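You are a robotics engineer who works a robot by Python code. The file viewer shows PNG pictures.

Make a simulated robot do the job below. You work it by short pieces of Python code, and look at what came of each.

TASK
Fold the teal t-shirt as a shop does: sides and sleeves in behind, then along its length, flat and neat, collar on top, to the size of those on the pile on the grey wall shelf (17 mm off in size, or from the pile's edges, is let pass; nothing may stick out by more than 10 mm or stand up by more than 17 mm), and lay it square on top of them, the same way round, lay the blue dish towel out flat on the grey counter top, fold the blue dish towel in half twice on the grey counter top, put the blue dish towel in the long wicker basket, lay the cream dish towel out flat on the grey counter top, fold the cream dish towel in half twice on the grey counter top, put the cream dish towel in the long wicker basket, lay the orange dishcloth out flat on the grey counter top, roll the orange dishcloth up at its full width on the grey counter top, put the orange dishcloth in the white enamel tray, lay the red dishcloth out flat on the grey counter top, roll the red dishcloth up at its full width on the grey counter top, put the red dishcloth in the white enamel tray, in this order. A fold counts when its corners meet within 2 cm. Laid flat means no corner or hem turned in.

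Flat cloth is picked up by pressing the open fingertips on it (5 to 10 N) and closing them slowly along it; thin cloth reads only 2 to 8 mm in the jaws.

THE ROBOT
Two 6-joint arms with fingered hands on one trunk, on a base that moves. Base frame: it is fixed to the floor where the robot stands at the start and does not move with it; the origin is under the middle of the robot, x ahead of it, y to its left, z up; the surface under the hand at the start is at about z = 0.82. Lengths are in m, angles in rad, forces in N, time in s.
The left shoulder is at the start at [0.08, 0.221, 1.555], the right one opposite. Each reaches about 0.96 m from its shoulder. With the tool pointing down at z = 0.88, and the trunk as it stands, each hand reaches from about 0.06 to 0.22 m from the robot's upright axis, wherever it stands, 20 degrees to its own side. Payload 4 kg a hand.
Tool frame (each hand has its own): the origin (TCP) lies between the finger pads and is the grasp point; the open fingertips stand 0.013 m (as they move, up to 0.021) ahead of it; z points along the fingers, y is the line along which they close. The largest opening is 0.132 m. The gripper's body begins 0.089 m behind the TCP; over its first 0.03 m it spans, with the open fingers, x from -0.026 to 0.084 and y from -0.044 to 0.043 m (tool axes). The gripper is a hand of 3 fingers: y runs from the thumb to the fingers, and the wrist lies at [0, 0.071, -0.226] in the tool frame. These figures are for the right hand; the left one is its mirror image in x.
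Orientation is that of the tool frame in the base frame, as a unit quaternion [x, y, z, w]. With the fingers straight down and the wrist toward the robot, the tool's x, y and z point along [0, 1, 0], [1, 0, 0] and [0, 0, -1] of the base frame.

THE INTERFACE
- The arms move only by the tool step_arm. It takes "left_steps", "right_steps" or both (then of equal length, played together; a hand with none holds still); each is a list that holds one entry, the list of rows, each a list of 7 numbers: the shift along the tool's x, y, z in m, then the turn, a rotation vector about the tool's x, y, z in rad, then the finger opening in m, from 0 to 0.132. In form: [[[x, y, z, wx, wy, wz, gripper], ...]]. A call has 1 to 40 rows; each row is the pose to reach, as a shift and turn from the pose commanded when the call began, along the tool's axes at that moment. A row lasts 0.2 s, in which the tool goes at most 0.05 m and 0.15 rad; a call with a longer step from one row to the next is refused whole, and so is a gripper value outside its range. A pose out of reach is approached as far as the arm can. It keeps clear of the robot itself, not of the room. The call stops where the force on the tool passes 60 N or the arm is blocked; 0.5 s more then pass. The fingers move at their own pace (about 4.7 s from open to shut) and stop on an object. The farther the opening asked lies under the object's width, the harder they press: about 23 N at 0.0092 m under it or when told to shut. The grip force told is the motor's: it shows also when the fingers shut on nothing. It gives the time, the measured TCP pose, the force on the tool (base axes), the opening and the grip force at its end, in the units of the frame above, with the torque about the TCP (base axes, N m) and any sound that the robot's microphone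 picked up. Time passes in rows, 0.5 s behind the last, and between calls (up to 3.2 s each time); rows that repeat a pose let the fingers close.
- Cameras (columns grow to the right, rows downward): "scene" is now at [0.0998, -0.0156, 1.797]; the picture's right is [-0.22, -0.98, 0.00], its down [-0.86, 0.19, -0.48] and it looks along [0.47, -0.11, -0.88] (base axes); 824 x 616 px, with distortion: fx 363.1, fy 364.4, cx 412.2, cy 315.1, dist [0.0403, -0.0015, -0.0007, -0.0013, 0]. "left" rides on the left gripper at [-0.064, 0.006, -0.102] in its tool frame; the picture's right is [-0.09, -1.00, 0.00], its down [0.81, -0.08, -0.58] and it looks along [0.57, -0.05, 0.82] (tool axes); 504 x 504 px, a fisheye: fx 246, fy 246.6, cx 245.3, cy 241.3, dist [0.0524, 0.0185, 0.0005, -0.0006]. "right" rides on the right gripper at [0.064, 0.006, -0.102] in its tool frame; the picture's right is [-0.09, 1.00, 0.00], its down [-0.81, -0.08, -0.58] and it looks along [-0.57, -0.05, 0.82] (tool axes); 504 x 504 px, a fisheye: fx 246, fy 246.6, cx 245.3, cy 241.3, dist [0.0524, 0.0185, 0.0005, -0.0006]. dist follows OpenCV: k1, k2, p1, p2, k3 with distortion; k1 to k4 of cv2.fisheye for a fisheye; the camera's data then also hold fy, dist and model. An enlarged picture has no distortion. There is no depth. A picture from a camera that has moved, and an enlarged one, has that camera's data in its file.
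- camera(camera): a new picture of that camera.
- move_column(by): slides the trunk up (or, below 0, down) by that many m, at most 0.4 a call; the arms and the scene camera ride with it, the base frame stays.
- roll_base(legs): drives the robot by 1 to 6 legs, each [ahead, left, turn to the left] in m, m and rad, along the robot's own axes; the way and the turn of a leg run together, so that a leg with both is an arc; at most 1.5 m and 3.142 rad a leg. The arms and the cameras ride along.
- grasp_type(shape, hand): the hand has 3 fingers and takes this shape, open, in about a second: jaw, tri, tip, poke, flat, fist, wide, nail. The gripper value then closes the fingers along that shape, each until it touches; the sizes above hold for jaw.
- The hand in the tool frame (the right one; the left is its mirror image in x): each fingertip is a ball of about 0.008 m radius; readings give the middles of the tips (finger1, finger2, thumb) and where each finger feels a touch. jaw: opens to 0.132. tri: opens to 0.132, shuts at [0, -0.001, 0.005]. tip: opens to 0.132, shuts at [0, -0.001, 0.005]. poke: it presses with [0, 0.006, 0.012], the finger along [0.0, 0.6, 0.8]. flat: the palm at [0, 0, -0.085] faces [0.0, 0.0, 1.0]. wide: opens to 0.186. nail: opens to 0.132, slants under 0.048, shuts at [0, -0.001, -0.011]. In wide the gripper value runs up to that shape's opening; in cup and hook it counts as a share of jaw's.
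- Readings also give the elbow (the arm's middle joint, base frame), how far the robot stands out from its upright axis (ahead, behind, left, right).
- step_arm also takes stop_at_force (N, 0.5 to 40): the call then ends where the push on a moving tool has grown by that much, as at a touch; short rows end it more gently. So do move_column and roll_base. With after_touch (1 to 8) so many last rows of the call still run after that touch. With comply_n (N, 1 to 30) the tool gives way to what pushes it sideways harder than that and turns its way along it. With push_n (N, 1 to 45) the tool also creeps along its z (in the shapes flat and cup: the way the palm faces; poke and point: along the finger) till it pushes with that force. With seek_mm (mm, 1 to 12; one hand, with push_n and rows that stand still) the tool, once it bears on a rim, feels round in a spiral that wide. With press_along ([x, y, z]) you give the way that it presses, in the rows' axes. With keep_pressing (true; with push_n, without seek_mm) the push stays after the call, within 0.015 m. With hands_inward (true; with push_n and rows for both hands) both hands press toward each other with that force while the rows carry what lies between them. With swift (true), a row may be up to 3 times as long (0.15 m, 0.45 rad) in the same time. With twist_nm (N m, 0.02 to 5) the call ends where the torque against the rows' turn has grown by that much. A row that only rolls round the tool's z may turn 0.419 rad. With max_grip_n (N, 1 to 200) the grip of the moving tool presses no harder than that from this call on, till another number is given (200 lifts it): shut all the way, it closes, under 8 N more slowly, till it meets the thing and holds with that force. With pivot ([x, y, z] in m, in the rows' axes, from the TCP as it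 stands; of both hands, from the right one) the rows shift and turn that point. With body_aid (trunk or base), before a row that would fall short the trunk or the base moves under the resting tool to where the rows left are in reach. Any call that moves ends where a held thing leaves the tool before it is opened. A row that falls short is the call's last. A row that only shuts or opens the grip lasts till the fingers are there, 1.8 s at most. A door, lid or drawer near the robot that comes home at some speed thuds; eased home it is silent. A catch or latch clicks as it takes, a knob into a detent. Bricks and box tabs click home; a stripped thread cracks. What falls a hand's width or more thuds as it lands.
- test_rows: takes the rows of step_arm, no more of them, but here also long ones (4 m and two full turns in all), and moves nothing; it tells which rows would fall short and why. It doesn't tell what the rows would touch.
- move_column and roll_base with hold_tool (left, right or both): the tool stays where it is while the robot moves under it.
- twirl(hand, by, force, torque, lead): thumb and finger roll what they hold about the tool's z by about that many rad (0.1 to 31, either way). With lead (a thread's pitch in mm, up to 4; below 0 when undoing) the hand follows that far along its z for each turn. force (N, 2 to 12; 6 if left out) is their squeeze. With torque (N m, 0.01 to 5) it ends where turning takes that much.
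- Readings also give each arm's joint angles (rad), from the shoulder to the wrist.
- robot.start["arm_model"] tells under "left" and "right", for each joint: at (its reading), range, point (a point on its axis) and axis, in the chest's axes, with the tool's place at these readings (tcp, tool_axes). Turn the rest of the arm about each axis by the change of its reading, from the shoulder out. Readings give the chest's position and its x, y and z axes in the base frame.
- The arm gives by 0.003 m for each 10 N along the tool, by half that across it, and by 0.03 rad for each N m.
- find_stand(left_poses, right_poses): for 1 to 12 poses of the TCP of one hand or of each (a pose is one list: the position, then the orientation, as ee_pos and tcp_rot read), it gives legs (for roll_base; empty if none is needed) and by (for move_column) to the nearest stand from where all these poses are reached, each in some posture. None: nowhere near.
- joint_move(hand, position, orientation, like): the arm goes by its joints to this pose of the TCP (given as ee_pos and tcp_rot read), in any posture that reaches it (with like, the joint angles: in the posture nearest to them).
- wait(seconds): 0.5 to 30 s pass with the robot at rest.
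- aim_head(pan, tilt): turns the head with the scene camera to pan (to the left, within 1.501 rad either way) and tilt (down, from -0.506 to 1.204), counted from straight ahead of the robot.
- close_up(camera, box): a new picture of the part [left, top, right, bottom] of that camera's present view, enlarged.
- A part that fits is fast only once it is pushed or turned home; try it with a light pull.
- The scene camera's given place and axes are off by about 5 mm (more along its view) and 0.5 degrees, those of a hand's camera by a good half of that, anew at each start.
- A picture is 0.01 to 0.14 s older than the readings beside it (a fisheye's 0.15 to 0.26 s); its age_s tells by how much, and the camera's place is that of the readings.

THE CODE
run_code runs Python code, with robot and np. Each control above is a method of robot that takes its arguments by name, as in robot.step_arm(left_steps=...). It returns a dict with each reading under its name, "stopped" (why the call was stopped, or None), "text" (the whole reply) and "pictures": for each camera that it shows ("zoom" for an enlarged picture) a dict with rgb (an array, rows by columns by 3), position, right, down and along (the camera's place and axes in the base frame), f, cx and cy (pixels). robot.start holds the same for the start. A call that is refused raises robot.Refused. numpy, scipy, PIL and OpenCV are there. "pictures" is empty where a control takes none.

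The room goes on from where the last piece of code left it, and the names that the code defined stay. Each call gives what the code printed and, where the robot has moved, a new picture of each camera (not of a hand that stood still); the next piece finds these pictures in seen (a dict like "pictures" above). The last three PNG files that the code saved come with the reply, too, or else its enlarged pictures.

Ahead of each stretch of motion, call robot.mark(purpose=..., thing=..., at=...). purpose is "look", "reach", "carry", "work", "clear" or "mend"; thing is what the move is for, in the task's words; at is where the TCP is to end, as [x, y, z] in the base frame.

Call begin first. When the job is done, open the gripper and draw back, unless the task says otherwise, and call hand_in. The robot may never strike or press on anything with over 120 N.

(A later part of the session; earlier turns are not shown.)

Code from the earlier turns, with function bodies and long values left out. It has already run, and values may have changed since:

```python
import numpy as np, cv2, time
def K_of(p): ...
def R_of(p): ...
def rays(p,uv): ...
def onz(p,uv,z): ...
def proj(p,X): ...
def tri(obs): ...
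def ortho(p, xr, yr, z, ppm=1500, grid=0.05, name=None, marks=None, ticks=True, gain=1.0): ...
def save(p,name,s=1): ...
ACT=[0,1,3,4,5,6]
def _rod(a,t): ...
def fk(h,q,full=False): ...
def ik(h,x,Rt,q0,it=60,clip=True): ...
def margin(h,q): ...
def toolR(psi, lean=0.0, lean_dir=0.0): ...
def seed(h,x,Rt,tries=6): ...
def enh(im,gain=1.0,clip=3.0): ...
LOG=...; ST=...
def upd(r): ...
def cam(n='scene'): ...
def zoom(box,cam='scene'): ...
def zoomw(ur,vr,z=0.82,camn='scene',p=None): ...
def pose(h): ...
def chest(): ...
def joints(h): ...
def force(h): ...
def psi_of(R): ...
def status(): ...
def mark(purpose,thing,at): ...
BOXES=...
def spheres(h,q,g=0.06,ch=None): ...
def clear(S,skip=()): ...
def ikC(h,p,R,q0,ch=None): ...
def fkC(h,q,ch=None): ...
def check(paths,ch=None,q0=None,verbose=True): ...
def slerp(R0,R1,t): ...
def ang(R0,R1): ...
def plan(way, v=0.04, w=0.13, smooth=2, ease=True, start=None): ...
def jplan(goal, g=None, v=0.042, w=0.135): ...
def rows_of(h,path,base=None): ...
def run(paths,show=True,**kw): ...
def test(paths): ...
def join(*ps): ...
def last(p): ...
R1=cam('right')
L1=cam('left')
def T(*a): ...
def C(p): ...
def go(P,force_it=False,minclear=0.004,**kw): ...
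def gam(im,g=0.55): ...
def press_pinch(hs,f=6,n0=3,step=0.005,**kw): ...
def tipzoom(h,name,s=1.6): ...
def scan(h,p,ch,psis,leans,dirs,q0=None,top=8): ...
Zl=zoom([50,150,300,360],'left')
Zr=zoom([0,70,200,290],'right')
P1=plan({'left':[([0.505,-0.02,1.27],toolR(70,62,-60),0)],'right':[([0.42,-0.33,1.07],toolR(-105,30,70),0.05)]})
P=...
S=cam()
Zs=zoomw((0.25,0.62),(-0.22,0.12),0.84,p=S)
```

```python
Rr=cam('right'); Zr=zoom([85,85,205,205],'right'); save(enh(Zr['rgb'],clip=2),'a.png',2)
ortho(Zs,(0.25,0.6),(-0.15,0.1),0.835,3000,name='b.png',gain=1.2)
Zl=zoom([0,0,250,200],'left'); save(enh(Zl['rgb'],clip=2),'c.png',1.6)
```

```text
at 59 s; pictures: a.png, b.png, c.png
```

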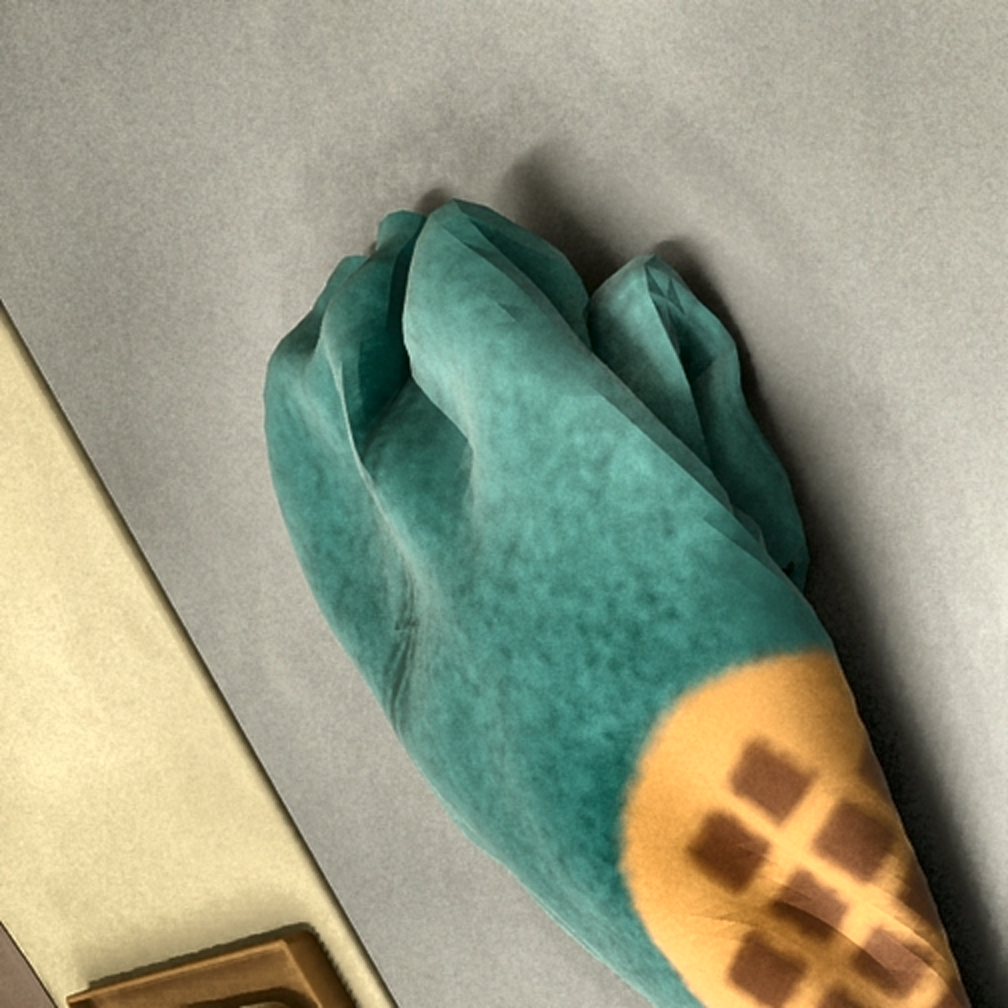

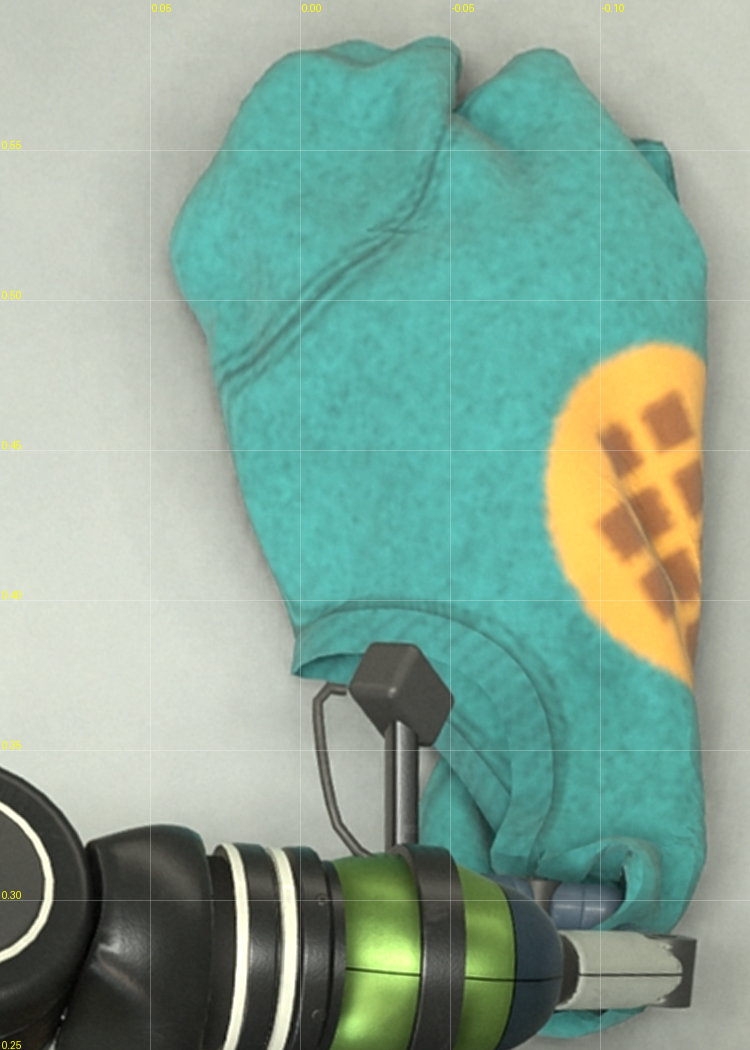

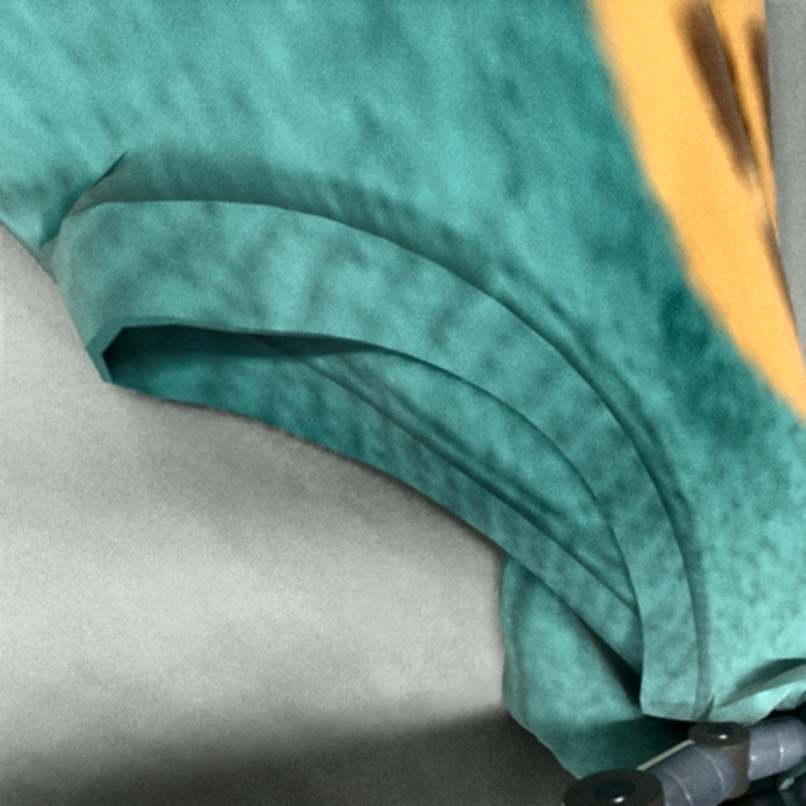

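```python
print(T((Zs,(503,218),1.4),(Zr,(405,625),2)), T((Zs,(444,532),1.4),(Zl,(105,381),1.6)), T((Zs,(710,325),1.4),(Zr,(770,778),2)))
mark('reach','teal t-shirt shoulder',[0.465,0.015,0.84])
P=plan({'right':[([0.45,-0.08,0.94],toolR(-85,8,70),0.036),([0.464,0.014,0.885],toolR(-80),0.036)]},v=[0.045,0.03]); go(P)
Rr=cam('right'); ortho(Rr,(0.38,0.56),(-0.07,0.11),0.84,4000,name='a.png',grid=0.02)
```

```text
(array([ 0.5063, -0.0331,  0.8683]), array([0.0005, 0.0005])) (array([0.3747, 0.0018, 0.8349]), array([0.0003, 0.0003])) (array([ 0.4501, -0.1212,  0.8586]), array([0.0011, 0.0011]))
 chk right n 12 err 0.0000 [] jmargin 0.15 dq 0.15 clear 0.030 wrist/shelf@11 q [-0.6   0.32  1.2   0.68 -1.32  1.8 ]
 arms apart 0.079 cam/palm@8
left [ 0.2757 -0.1004  0.8693] psi 75 z [ 0.2  -0.54 -0.82] F [ 0.4 -1.3  0. ] w 0.0042 g 23.4 q [-0.28 -0.49  1.74  1.37 -1.13  1.05]
right [0.4642 0.0142 0.8842] psi -80 z [-0. -0. -1.] F [1.1 0.4 0.4] w 0.0374 g 0.2 q [-0.61  0.31  1.22  0.68 -1.32  1.8 ]
chest [-0.0092 -0.0697  1.5101] hd -5.1 t 63.3 stopped None
at 64 s; pictures: scene, right, a.png
```

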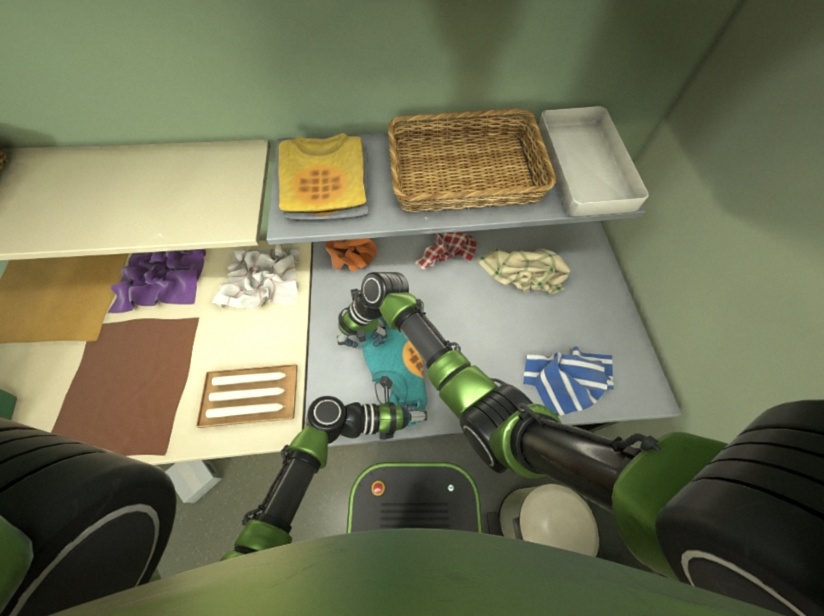

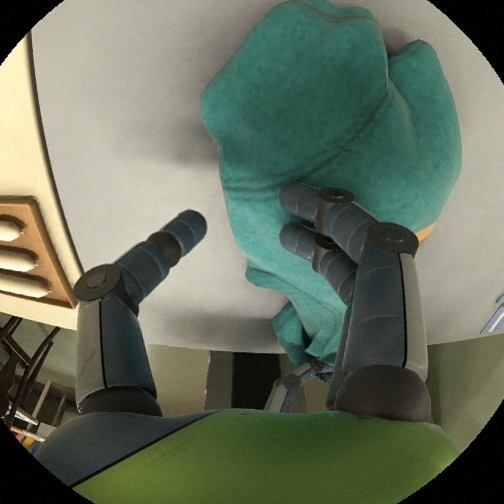

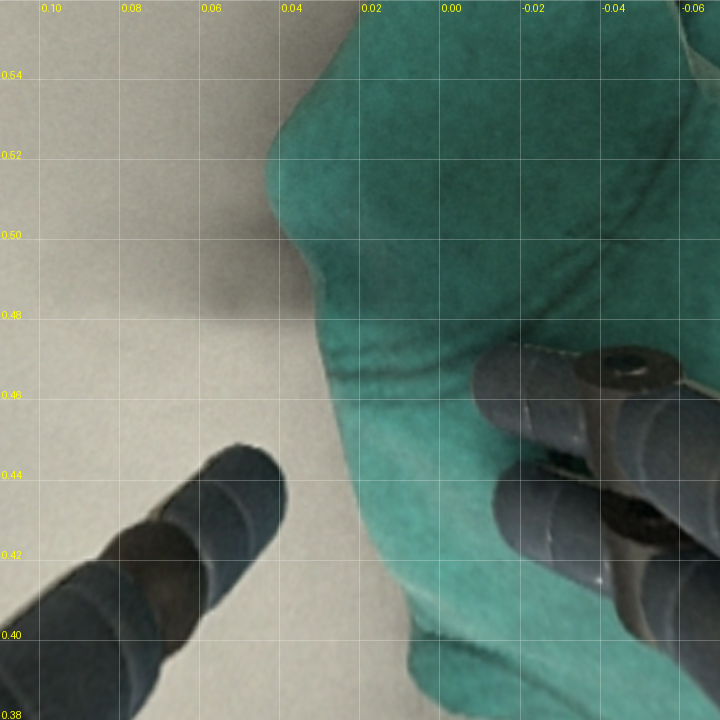

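```python
Zr=zoom([200,140,320,260],'right'); save(enh(Zr['rgb'],clip=2),'c.png',1.6)
uvR=proj(Rr,[0.466,0.027,0.84]); X,res=T((Zs,(382,331),1.4),(Rr,uvR,1)); print(X,res)
X2,res=T((Zs,(503,218),1.4),(Rr,(338,151),1)); print(X2,res)
Rg=toolR(-80,15,-80); Pg=np.array([0.461,0.016,0.846])
print([Pg+Rg@np.array(t) for t in ([0.012,0.026,0.005],[-0.012,0.026,0.005],[0,-0.027,0.004])])
check(plan({'right':[(Pg,Rg,0.036)]},v=0.015))
```

```text
[0.4676 0.026  0.8435] [0.0008 0.0008]
[ 0.5048 -0.0311  0.8692] [0.0025 0.0025]
[array([ 0.4774, -0.0079,  0.8479]), array([ 0.4538, -0.0121,  0.8479]), array([0.4567, 0.0407, 0.8351])]
 chk right n 5 err 0.0000 [] jmargin 0.70 dq 0.09 clear 0.031 wrist/shelf@0 q [-0.72  0.41  0.98  0.42 -1.22  1.91]
 arms apart 0.083 cam/fore@4
at 67 s; pictures: c.png
```

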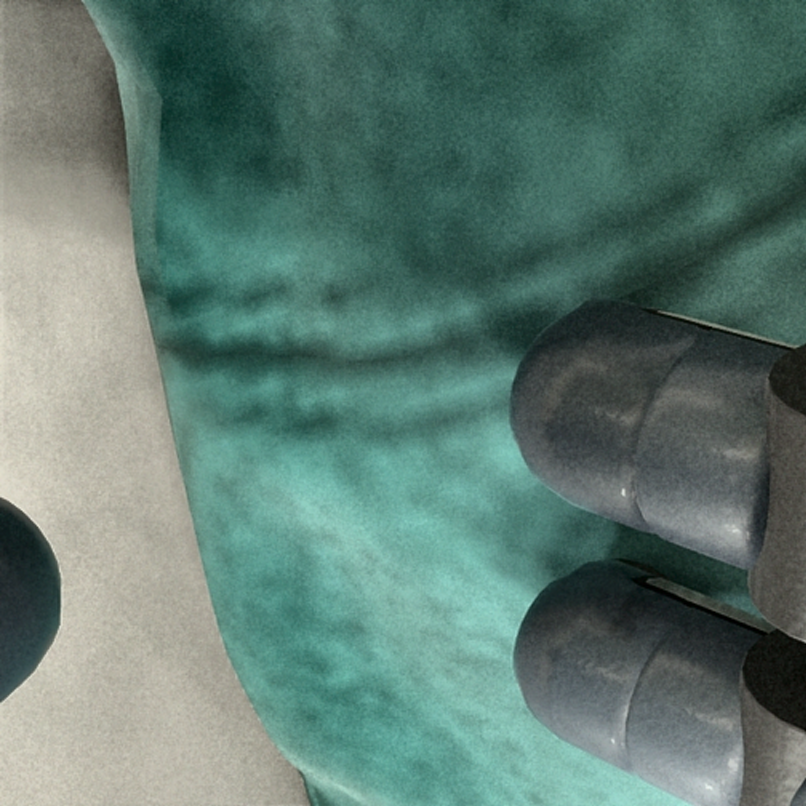

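```python
Pg=np.array([0.461,0.015,0.842])
P=plan({'right':[(Pg,Rg,0.036)]},v=0.015)
P['right']+=[(Pg,Rg,max(0,0.036-0.006*(i+1))) for i in range(8)]
go(P); tipzoom('right','a.png'); print(ST['right_fingertips'])
```

```text
chk right n 13 err 0.0000 [] jmargin 0.70 dq 0.09 clear 0.032 wrist/shelf@0 q [-0.72  0.41  0.96  0.42 -1.2   1.91]
 arms apart 0.081 cam/fore@4
left [ 0.2757 -0.1002  0.8693] psi 75 z [ 0.2  -0.54 -0.82] F [ 0.3 -1.3 -0.1] w 0.0042 g 22.8 q [-0.28 -0.49  1.74  1.37 -1.13  1.05]
right [0.461  0.0152 0.8425] psi -80 z [ 0.04 -0.25 -0.97] F [-0.4  0.4 -0.5] w 0.009 g 22.7 q [-0.72  0.4   0.98  0.42 -1.21  1.91]
chest [-0.0092 -0.0693  1.5101] hd -5.1 t 73.8 stopped None
[[0.0121, 0.0053, 0.0026], [-0.0124, 0.0075, 0.0031], [-0.0004, -0.0053, -0.0009]]
at 74 s; pictures: scene, right, a.png
```

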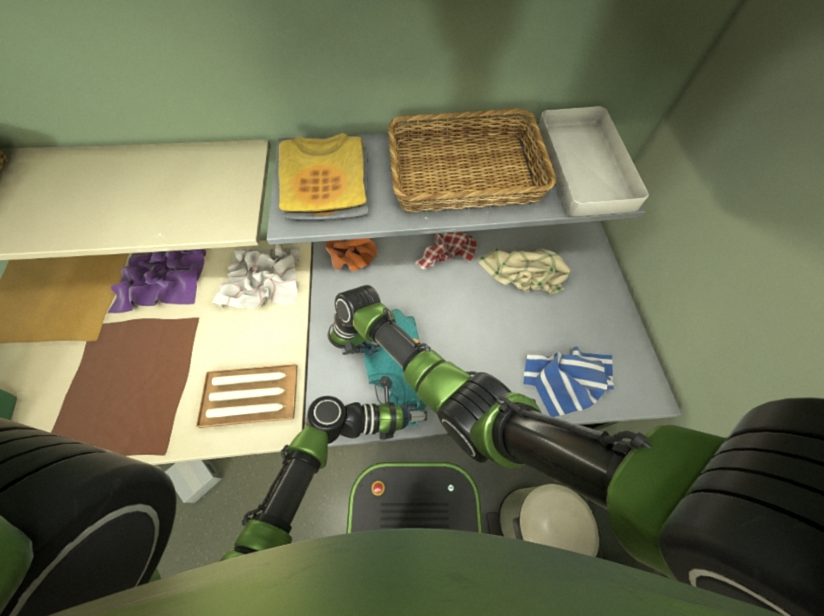

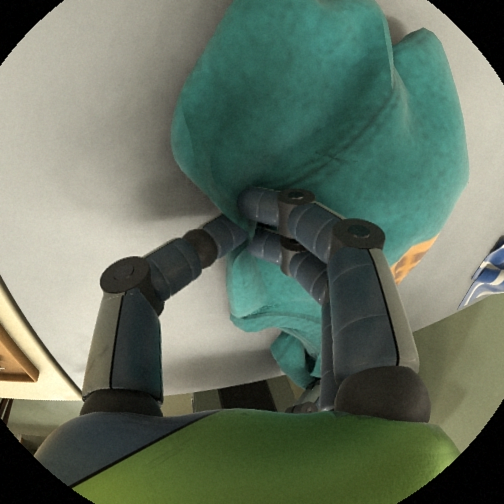

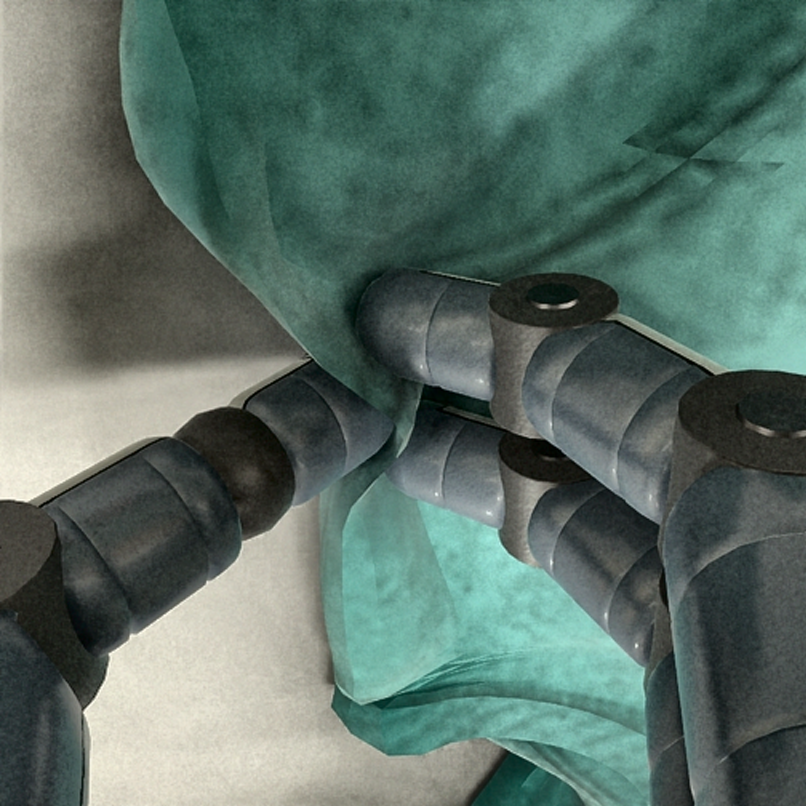

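```python
c,Rc=chest()
def scan_traj(h,pts,ch,psis,leans,dirs,q0=None,top=6):
    out=[]
    for psi in psis:
        for l in leans:
            for d in dirs:
                R=toolR(psi,l,d); q=joints(h) if q0 is None else q0; m=9; cl=(9,''); qs=[]
                for p in pts:
                    q,e=ikC(h,p,R,q,ch)
                    m=min(m,margin(h,q),-q[5]) if e<1e-3 else -1
                    if m<0: break
                    cl=min(cl,clear(spheres(h,q,0.02,ch))); qs.append(q[ACT].round(2))
                if m>0: out.append((round(float(m),2),psi,l,d,qs[0],qs[-1],'%.3f %s'%cl))
    out.sort(key=lambda a:-a[0])
    for o in out[:top]: print(*o)
for dU,dz in ((-0.14,0.0),(-0.14,0.05)):
    ch=(c+[dU,0,dz],Rc); print(dU,dz)
    scan_traj('left',[[0.40,0.03,1.25],[0.52,0.03,1.22],[0.42,0.03,1.02],[0.24,0.03,0.85]],ch,(0,20,40),(35,45,55,65),(-30,-15,0))
    scan_traj('right',[[0.40,-0.22,1.25],[0.52,-0.22,1.22],[0.42,-0.22,1.02],[0.24,-0.22,0.85]],ch,(-130,-145,-160),(15,30,45),(0,25,50))
```

```text
-0.14 0.0
0.12 40 65 -30 [ 0.22  0.07  2.34  1.09 -1.89  0.84] [ 0.34 -0.44  1.55  1.07 -1.33 -0.36] 0.045 fing/counter
0.11 40 65 -15 [ 0.05  0.02  2.45  0.72 -1.84  0.83] [ 0.02 -0.54  1.65  1.   -0.82 -0.17] 0.046 thumb/counter
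0.08 40 65 0 [-0.16  0.04  2.49  0.3  -1.87  0.88] [-0.46 -0.55  1.69  0.22 -0.47  0.83] 0.041 thumb/counter
0.38 -130 30 50 [ 0.06  0.3   2.19  0.93 -1.54  2.59] [ 0.16 -0.34  1.62  1.33 -1.07  1.42] 0.045 fing/counter
0.38 -130 45 50 [ 0.14  0.16  2.19  1.17 -1.31  2.42] [ 0.31 -0.31  1.43  1.62 -1.27  1.13] 0.032 fing/counter
0.31 -145 45 50 [ 0.12  0.13  2.24  1.   -1.21  2.69] [ 0.28 -0.35  1.47  1.7  -1.08  1.3 ] 0.036 fing/counter
0.28 -130 30 25 [-0.03  0.24  2.29  0.73 -1.5   2.49] [ 0.03 -0.43  1.69  1.33 -0.8   1.28] 0.050 fing/counter
0.24 -130 15 25 [-0.08  0.41  2.18  0.62 -1.77  2.62] [-0.08 -0.35  1.76  0.87 -0.85  1.81] 0.060 fing/counter
0.24 -145 15 0 [-0.18  0.38  2.23  0.31 -1.72  2.76] [-0.25 -0.39  1.79  0.5  -0.55  2.33] 0.060 thumb/basket
-0.14 0.05
0.2 40 65 -30 [ 0.22 -0.02  2.26  1.05 -1.81  0.68] [ 0.34 -0.35  1.31  1.11 -1.26 -0.5 ] 0.045 fing/counter
0.19 40 65 -15 [ 0.06 -0.08  2.38  0.69 -1.71  0.71] [ 0.02 -0.46  1.43  1.12 -0.76 -0.34] 0.046 thumb/counter
0.16 20 65 -15 [-0.01 -0.04  2.39  0.48 -1.85  0.48] [-0.12 -0.48  1.5   0.72 -0.63 -0.17] 0.043 thumb/counter
0.15 40 65 0 [-0.16 -0.08  2.42  0.29 -1.7   0.83] [-0.46 -0.48  1.48  0.3  -0.34  0.74] 0.041 thumb/counter
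0.14 20 65 0 [-0.22 -0.03  2.41  0.08 -1.87  0.57] [-0.57 -0.46  1.51 -0.18 -0.56  1.  ] 0.040 thumb/counter
0.09 40 55 -15 [ 0.04  0.04  2.36  0.69 -1.92  0.88] [-0.02 -0.46  1.54  0.86 -0.88  0.02] 0.052 thumb/counter
0.45 -130 45 50 [ 0.14  0.08  2.11  1.21 -1.25  2.28] [ 0.31 -0.22  1.18  1.67 -1.28  0.96] 0.032 fing/counter
0.43 -130 30 50 [ 0.06  0.2   2.13  0.94 -1.45  2.47] [ 0.16 -0.28  1.41  1.41 -1.04  1.26] 0.045 fing/counter
0.4 -145 45 50 [ 0.12  0.05  2.16  1.05 -1.13  2.55] [ 0.28 -0.26  1.22  1.78 -1.11  1.12] 0.036 fing/counter
0.35 -130 15 25 [-0.08  0.3   2.14  0.61 -1.65  2.53] [-0.08 -0.31  1.57  0.98 -0.76  1.65] 0.060 fing/counter
0.33 -130 15 0 [-0.14  0.3   2.16  0.48 -1.67  2.5 ] [-0.18 -0.33  1.6   0.81 -0.65  1.78] 0.062 fing/counter
0.33 -130 15 50 [-0.04  0.33  2.09  0.72 -1.67  2.58] [-0.01 -0.27  1.53  1.03 -0.9   1.66] 0.058 fing/counter
at 74 s; pictures: none, as the robot has not moved
```

```python
mark('work','teal t-shirt',[0.42,-0.22,1.26])
RL=toolR(35,60,-25); RR=toolR(-140,35,40)
P=plan({'left':[([0.30,-0.07,0.92],toolR(70,38,-60),0),([0.39,0.01,1.0],toolR(50,48,-42),0),([0.47,0.025,1.07],RL,0)],
        'right':[([0.465,-0.01,0.90],toolR(-88,5,-40),0),([0.47,-0.17,1.0],toolR(-118,20,40),0),([0.47,-0.21,1.07],RR,0)]})
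go(P,show=False)
r=upd(robot.roll_base(legs=[[-0.14,0,0]])); print(r['stopped'])
r=upd(robot.move_column(by=0.04))
P=plan({'left':[([0.42,0.025,1.26],RL,0)],'right':[([0.42,-0.22,1.26],RR,0)]},v=0.045); go(P)
S=cam(); Zs=zoomw((0.33,0.52),(-0.33,0.14),1.2,p=S); save(enh(Zs['rgb'],clip=2),'a.png',1.4)
```

```text
chk left n 13 err 0.0001 [] jmargin 0.30 dq 0.11 clear 0.069 fing/counter@0 q [ 0.14 -0.34  2.22  0.81 -1.6   0.39]
 chk right n 13 err 0.0001 [] jmargin 0.42 dq 0.19 clear 0.046 cam/shelf@7 q [ 0.03 -0.25  2.15  0.99 -1.01  2.18]
 arms apart 0.056 cam/palm@3
stopped in leg 1: the robot was blocked (the scanner: something stands in the base's way); the commanded pose is now the measured one
 chk left n 6 err 0.0077 [5] jmargin 0.00 dq 0.11 clear 0.130 fing/shelf@0 q [ 0.13 -0.17  2.57  0.89 -1.95  0.79]
 chk right n 6 err 0.0000 [] jmargin 0.08 dq 0.10 clear 0.112 cam/shelf@0 q [ 0.09 -0.08  2.49  0.86 -1.35  2.59]
 arms apart 0.209 cam/palm@0
Traceback (most recent call last):
  File "code35", line 9, in <module>
    P=plan({'left':[([0.42,0.025,1.26],RL,0)],'right':[([0.42,-0.22,1.26],RR,0)]},v=0.045); go(P)
                                                                                            ~~^^^
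  File "code20", line 6, in go
    raise RuntimeError('not run: '+str(bad))
RuntimeError: not run: ['left']
at 82 s; pictures: scene, right, left
```

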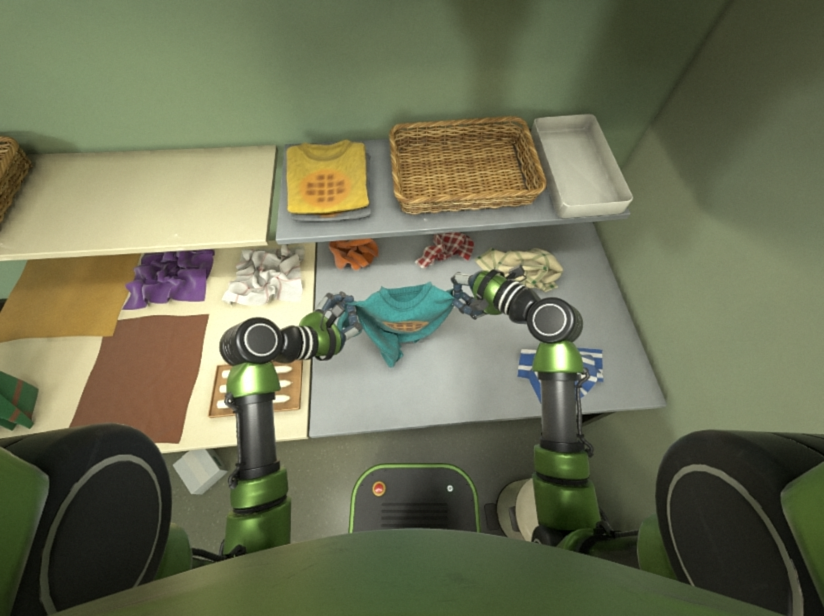

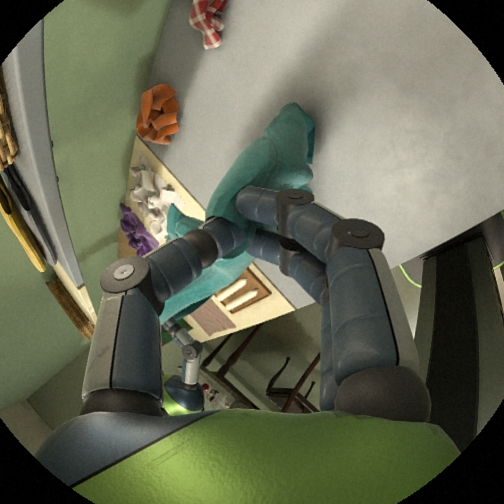

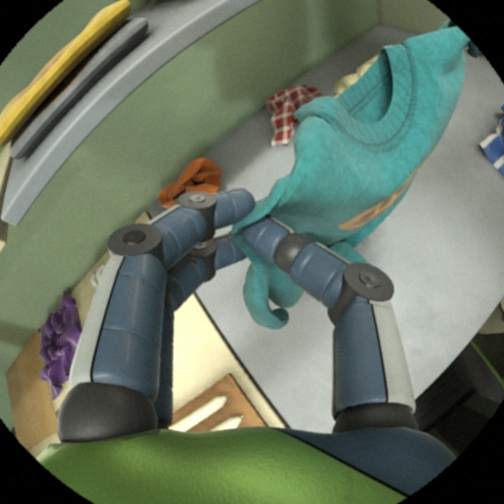

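```python
status(); print(LOG[-2]['text'][:300]); print(ST['stands out'], ST['robot x, y, heading'])
Rr=cam('right'); Lc=cam('left')
ortho(Rr,(-1.0,0.4),(-0.9,0.7),0.0,500,grid=0.1,name='a.png',gain=2.0)
save(gam(R1['rgb']),'b.png',2)
ortho(L1,(-1.0,0.4),(-0.9,0.7),0.0,500,grid=0.1,name='c.png',gain=1.5)
```

```text
left [0.4388 0.0271 1.1086] psi 49 z [ 0.78 -0.37 -0.5 ] F [-0.8 -0.9  0.3] w 0.0038 g 22.8 q [ 0.14 -0.35  2.23  0.82 -1.6   0.38]
right [ 0.4385 -0.2069  1.1092] psi -140 z [ 0.44  0.36 -0.82] F [0.8 0.1 0.3] w 0.0085 g 22.6 q [ 0.02 -0.26  2.16  0.98 -1.    2.18]
chest [-0.041  -0.0678  1.5497] hd -5.1 t 82.2 stopped None
time: 81.1
left_ee_pos: [0.4115, 0.1541, 1.0696]
left_tcp_rot: [0.281, 0.82, 0.093, 0.491]
left_ft_force: [-0.1, -0.8, 0.2]
left_wrist_torque: [0.1, 0.05, 0.14]
left_gripper_width: 0.0038
left_grasp_force: 23.0
left_shape: jaw
left_fingertips: [[-0.0118, 0.007, 0.0032], [0.0126, 0.0058, 0.0042], [0.
[0.52, 0.29, 0.31, 0.29] [-0.0207, -0.0797, 0.206]
at 85 s; pictures: a.png, b.png, c.png
```

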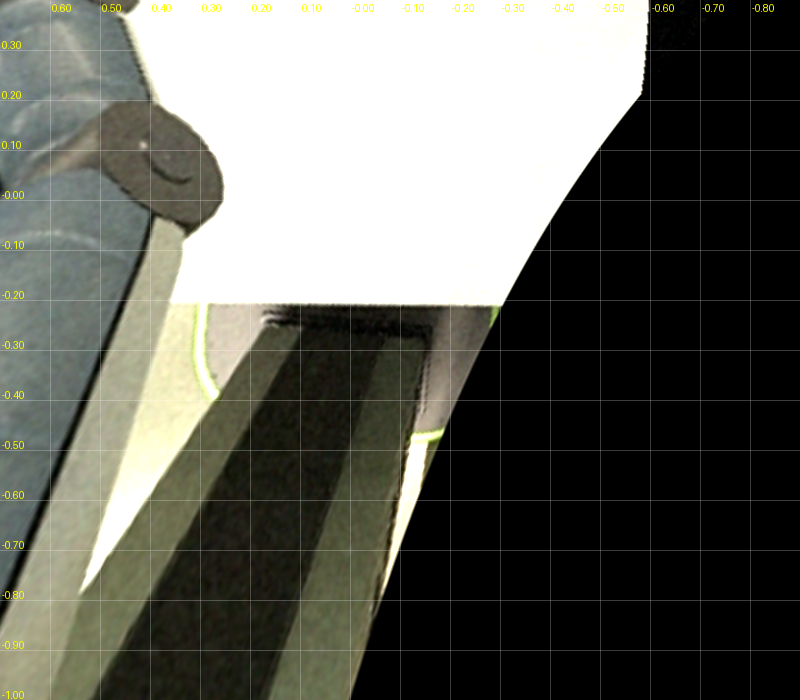

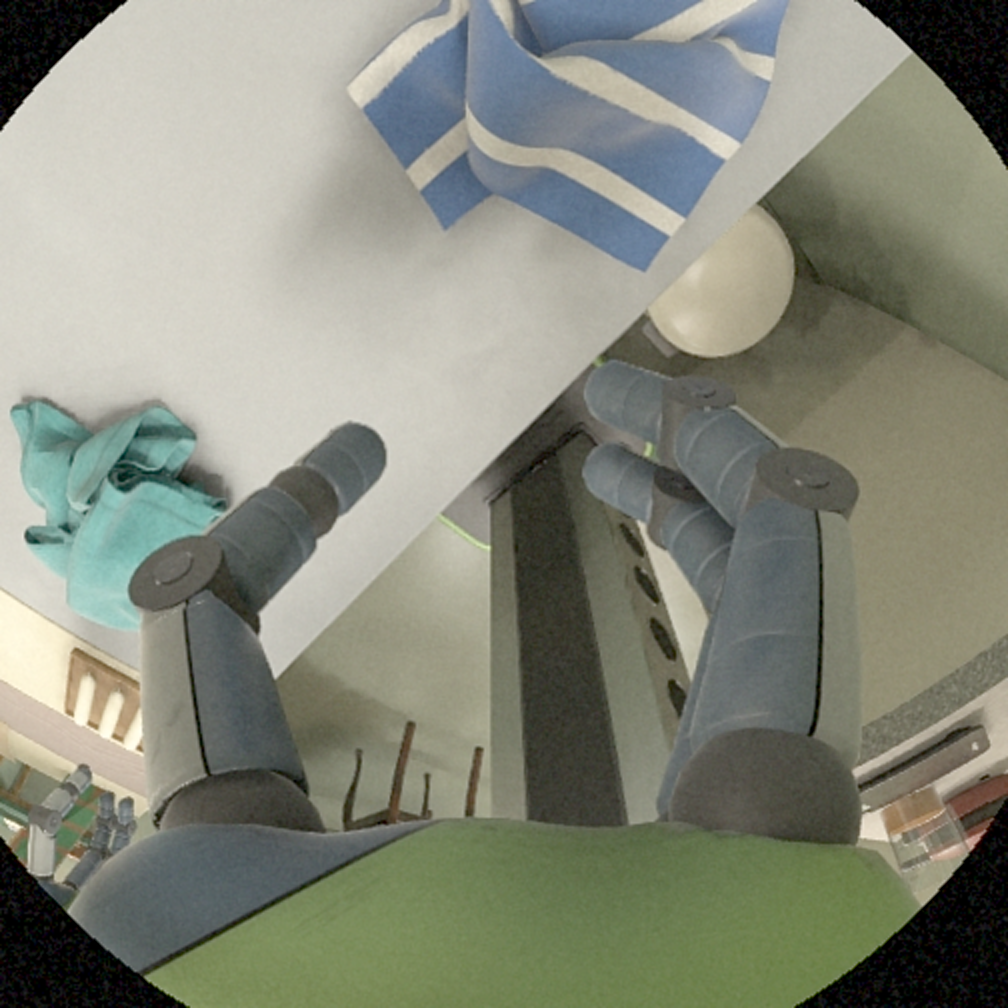

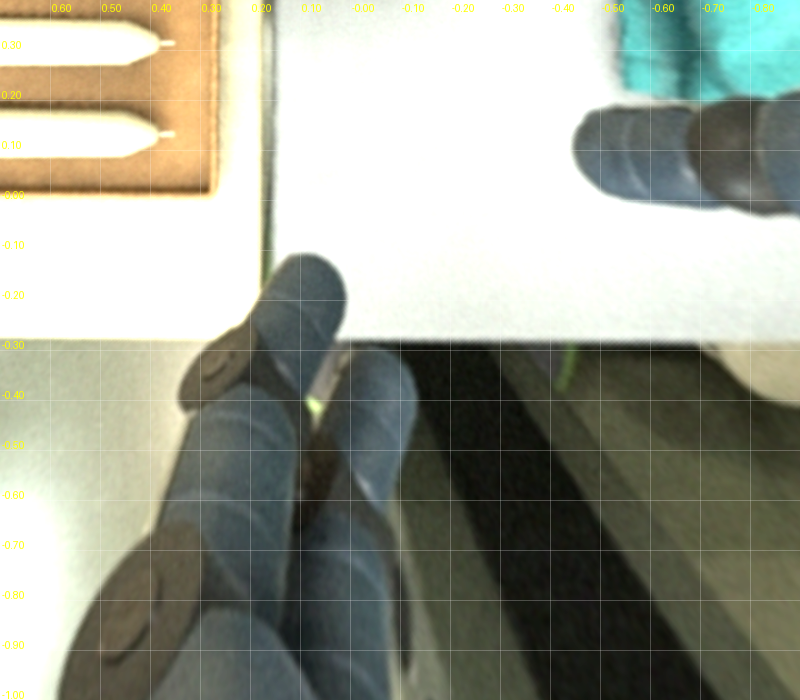

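```python
for uv in ([665,510],[715,660],[810,280],[905,322]):
    v=rays(R1,np.array(uv)/2)[0]; t=(-0.35-R1['position'][0])/v[0]; print(R1['position']+t*v)
BOXES['cabinet']=([-1,-0.8,0],[-0.35,-0.1,0.92])
c,Rc=chest(); ch=(c+[0,0,0.03],Rc)
RL=toolR(40,65,-30); RR=toolR(-135,40,50)
for pts in ([[0.44,0.025,1.24]],[[0.52,0.025,1.24]],[[0.40,0.025,1.24]],[[0.24,0.025,0.86]]):
    for h,R_,dv in (('left',RL,0),('right',RR,-0.245)):
        q,e=ikC(h,np.array(pts[0])+[0,dv,0],R_,joints(h),ch); print(h,pts,round(e,4),q[ACT].round(2))
mark('work','teal t-shirt',[0.45,-0.22,1.25])
r=upd(robot.move_column(by=0.03))
P=plan({'left':[([0.45,0.027,1.25],RL,0)],'right':[([0.45,-0.218,1.25],RR,0)]},v=0.045); go(P)
S=cam(); Zs=zoomw((0.33,0.52),(-0.33,0.14),1.2,p=S); save(enh(Zs['rgb'],clip=2),'a.png',1.4)
```

```text
[-0.35   -0.175   0.2829]
[-0.35   -0.1554  0.652 ]
[-0.35   -0.7697  0.0118]
[-0.35   -0.7778  0.3367]
left [[0.44, 0.025, 1.24]] 0.0 [ 0.22 -0.25  2.38  1.04 -1.76  0.58]
right [[0.44, 0.025, 1.24]] 0.0 [ 0.16 -0.1   2.28  1.12 -1.28  2.35]
left [[0.52, 0.025, 1.24]] 0.0 [ 0.19 -0.04  2.18  1.02 -1.74  0.61]
right [[0.52, 0.025, 1.24]] 0.0 [ 0.11  0.09  2.06  1.09 -1.23  2.35]
left [[0.4, 0.025, 1.24]] 0.0 [ 0.25 -0.37  2.47  1.04 -1.76  0.55]
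right [[0.4, 0.025, 1.24]] 0.0 [ 0.2  -0.21  2.38  1.15 -1.3   2.33]
left [[0.24, 0.025, 0.86]] 0.0 [ 0.69 -0.55  1.36  0.95 -1.42 -0.76]
right [[0.24, 0.025, 0.86]] 0.0 [ 0.59 -0.45  1.37  1.47 -1.41  0.99]
 chk left n 5 err 0.0000 [] jmargin 0.19 dq 0.08 clear 0.129 fing/shelf@0 q [ 0.23 -0.21  2.38  1.04 -1.78  0.62]
 chk right n 5 err 0.0000 [] jmargin 0.29 dq 0.10 clear 0.118 cam/shelf@0 q [ 0.15 -0.07  2.28  1.1  -1.28  2.39]
 arms apart 0.213 cam/palm@0
left [0.4501 0.027  1.2507] psi 51 z [ 0.79 -0.45 -0.42] F [-0.5 -1.1 -0.2] w 0.0038 g 23.1 q [ 0.23 -0.22  2.4   1.04 -1.78  0.62]
right [ 0.4493 -0.2185  1.2503] psi -137 z [ 0.41  0.49 -0.76] F [1.3 0.5 0.6] w 0.0085 g 22.9 q [ 0.15 -0.08  2.29  1.11 -1.28  2.39]
chest [-0.0401 -0.0679  1.5799] hd -5.1 t 87.6 stopped None
at 88 s; pictures: scene, right, left, a.png
```

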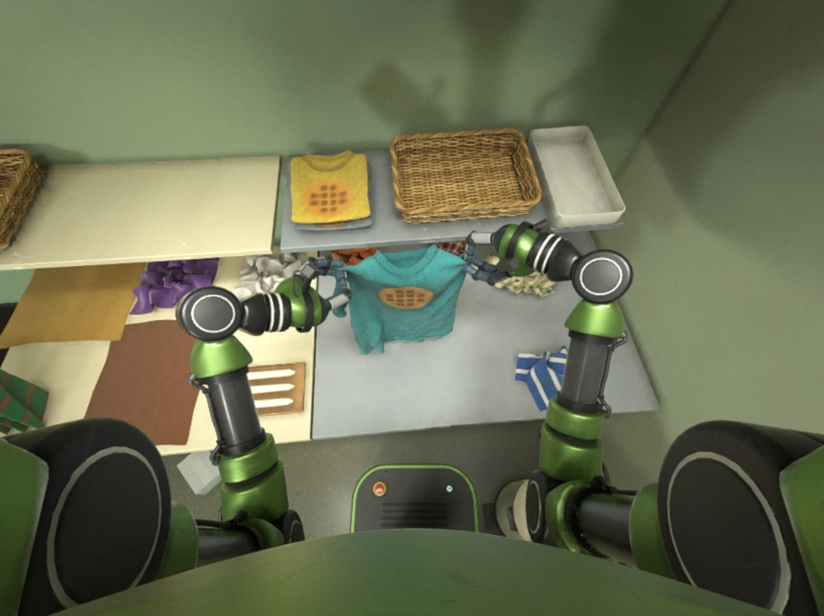

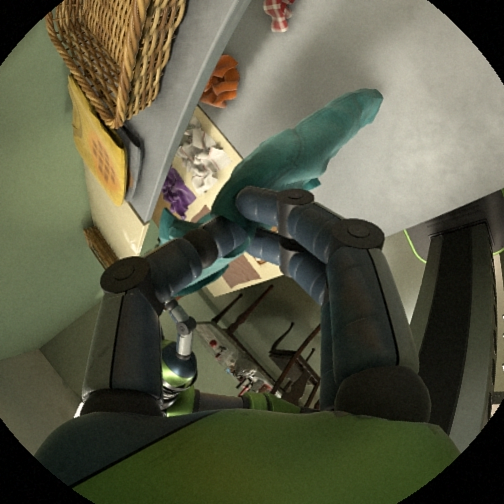

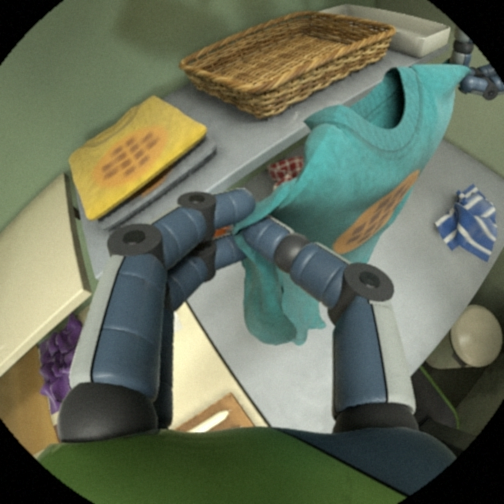

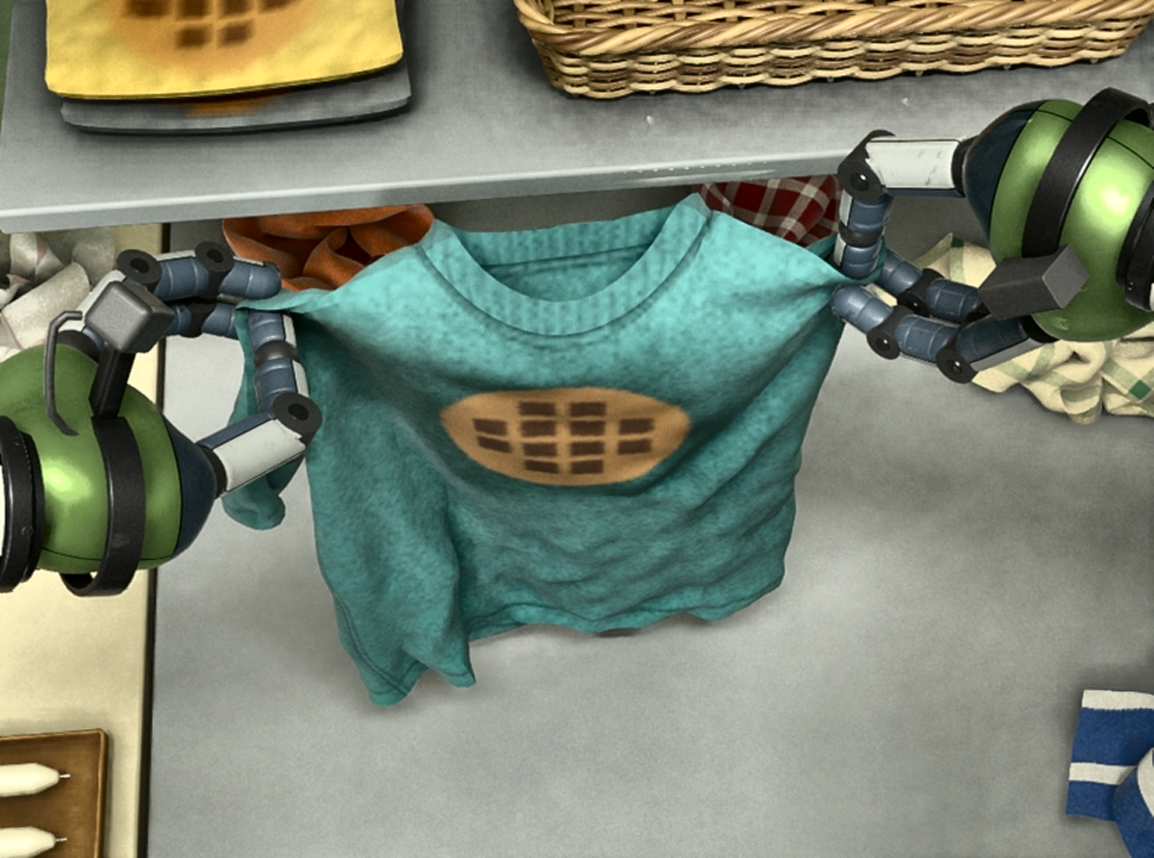

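```python
Zl=zoom([200,160,350,360],'left'); save(enh(Zl['rgb'],clip=2),'a.png',2)
Zr=zoom([180,70,400,290],'right'); save(enh(gam(Zr['rgb'],0.7),clip=2),'b.png',2)
Zlp=zoom([60,85,225,235],'left'); save(Zlp,'c.png',2)
```

```text
at 92 s; pictures: a.png, b.png, c.png
```

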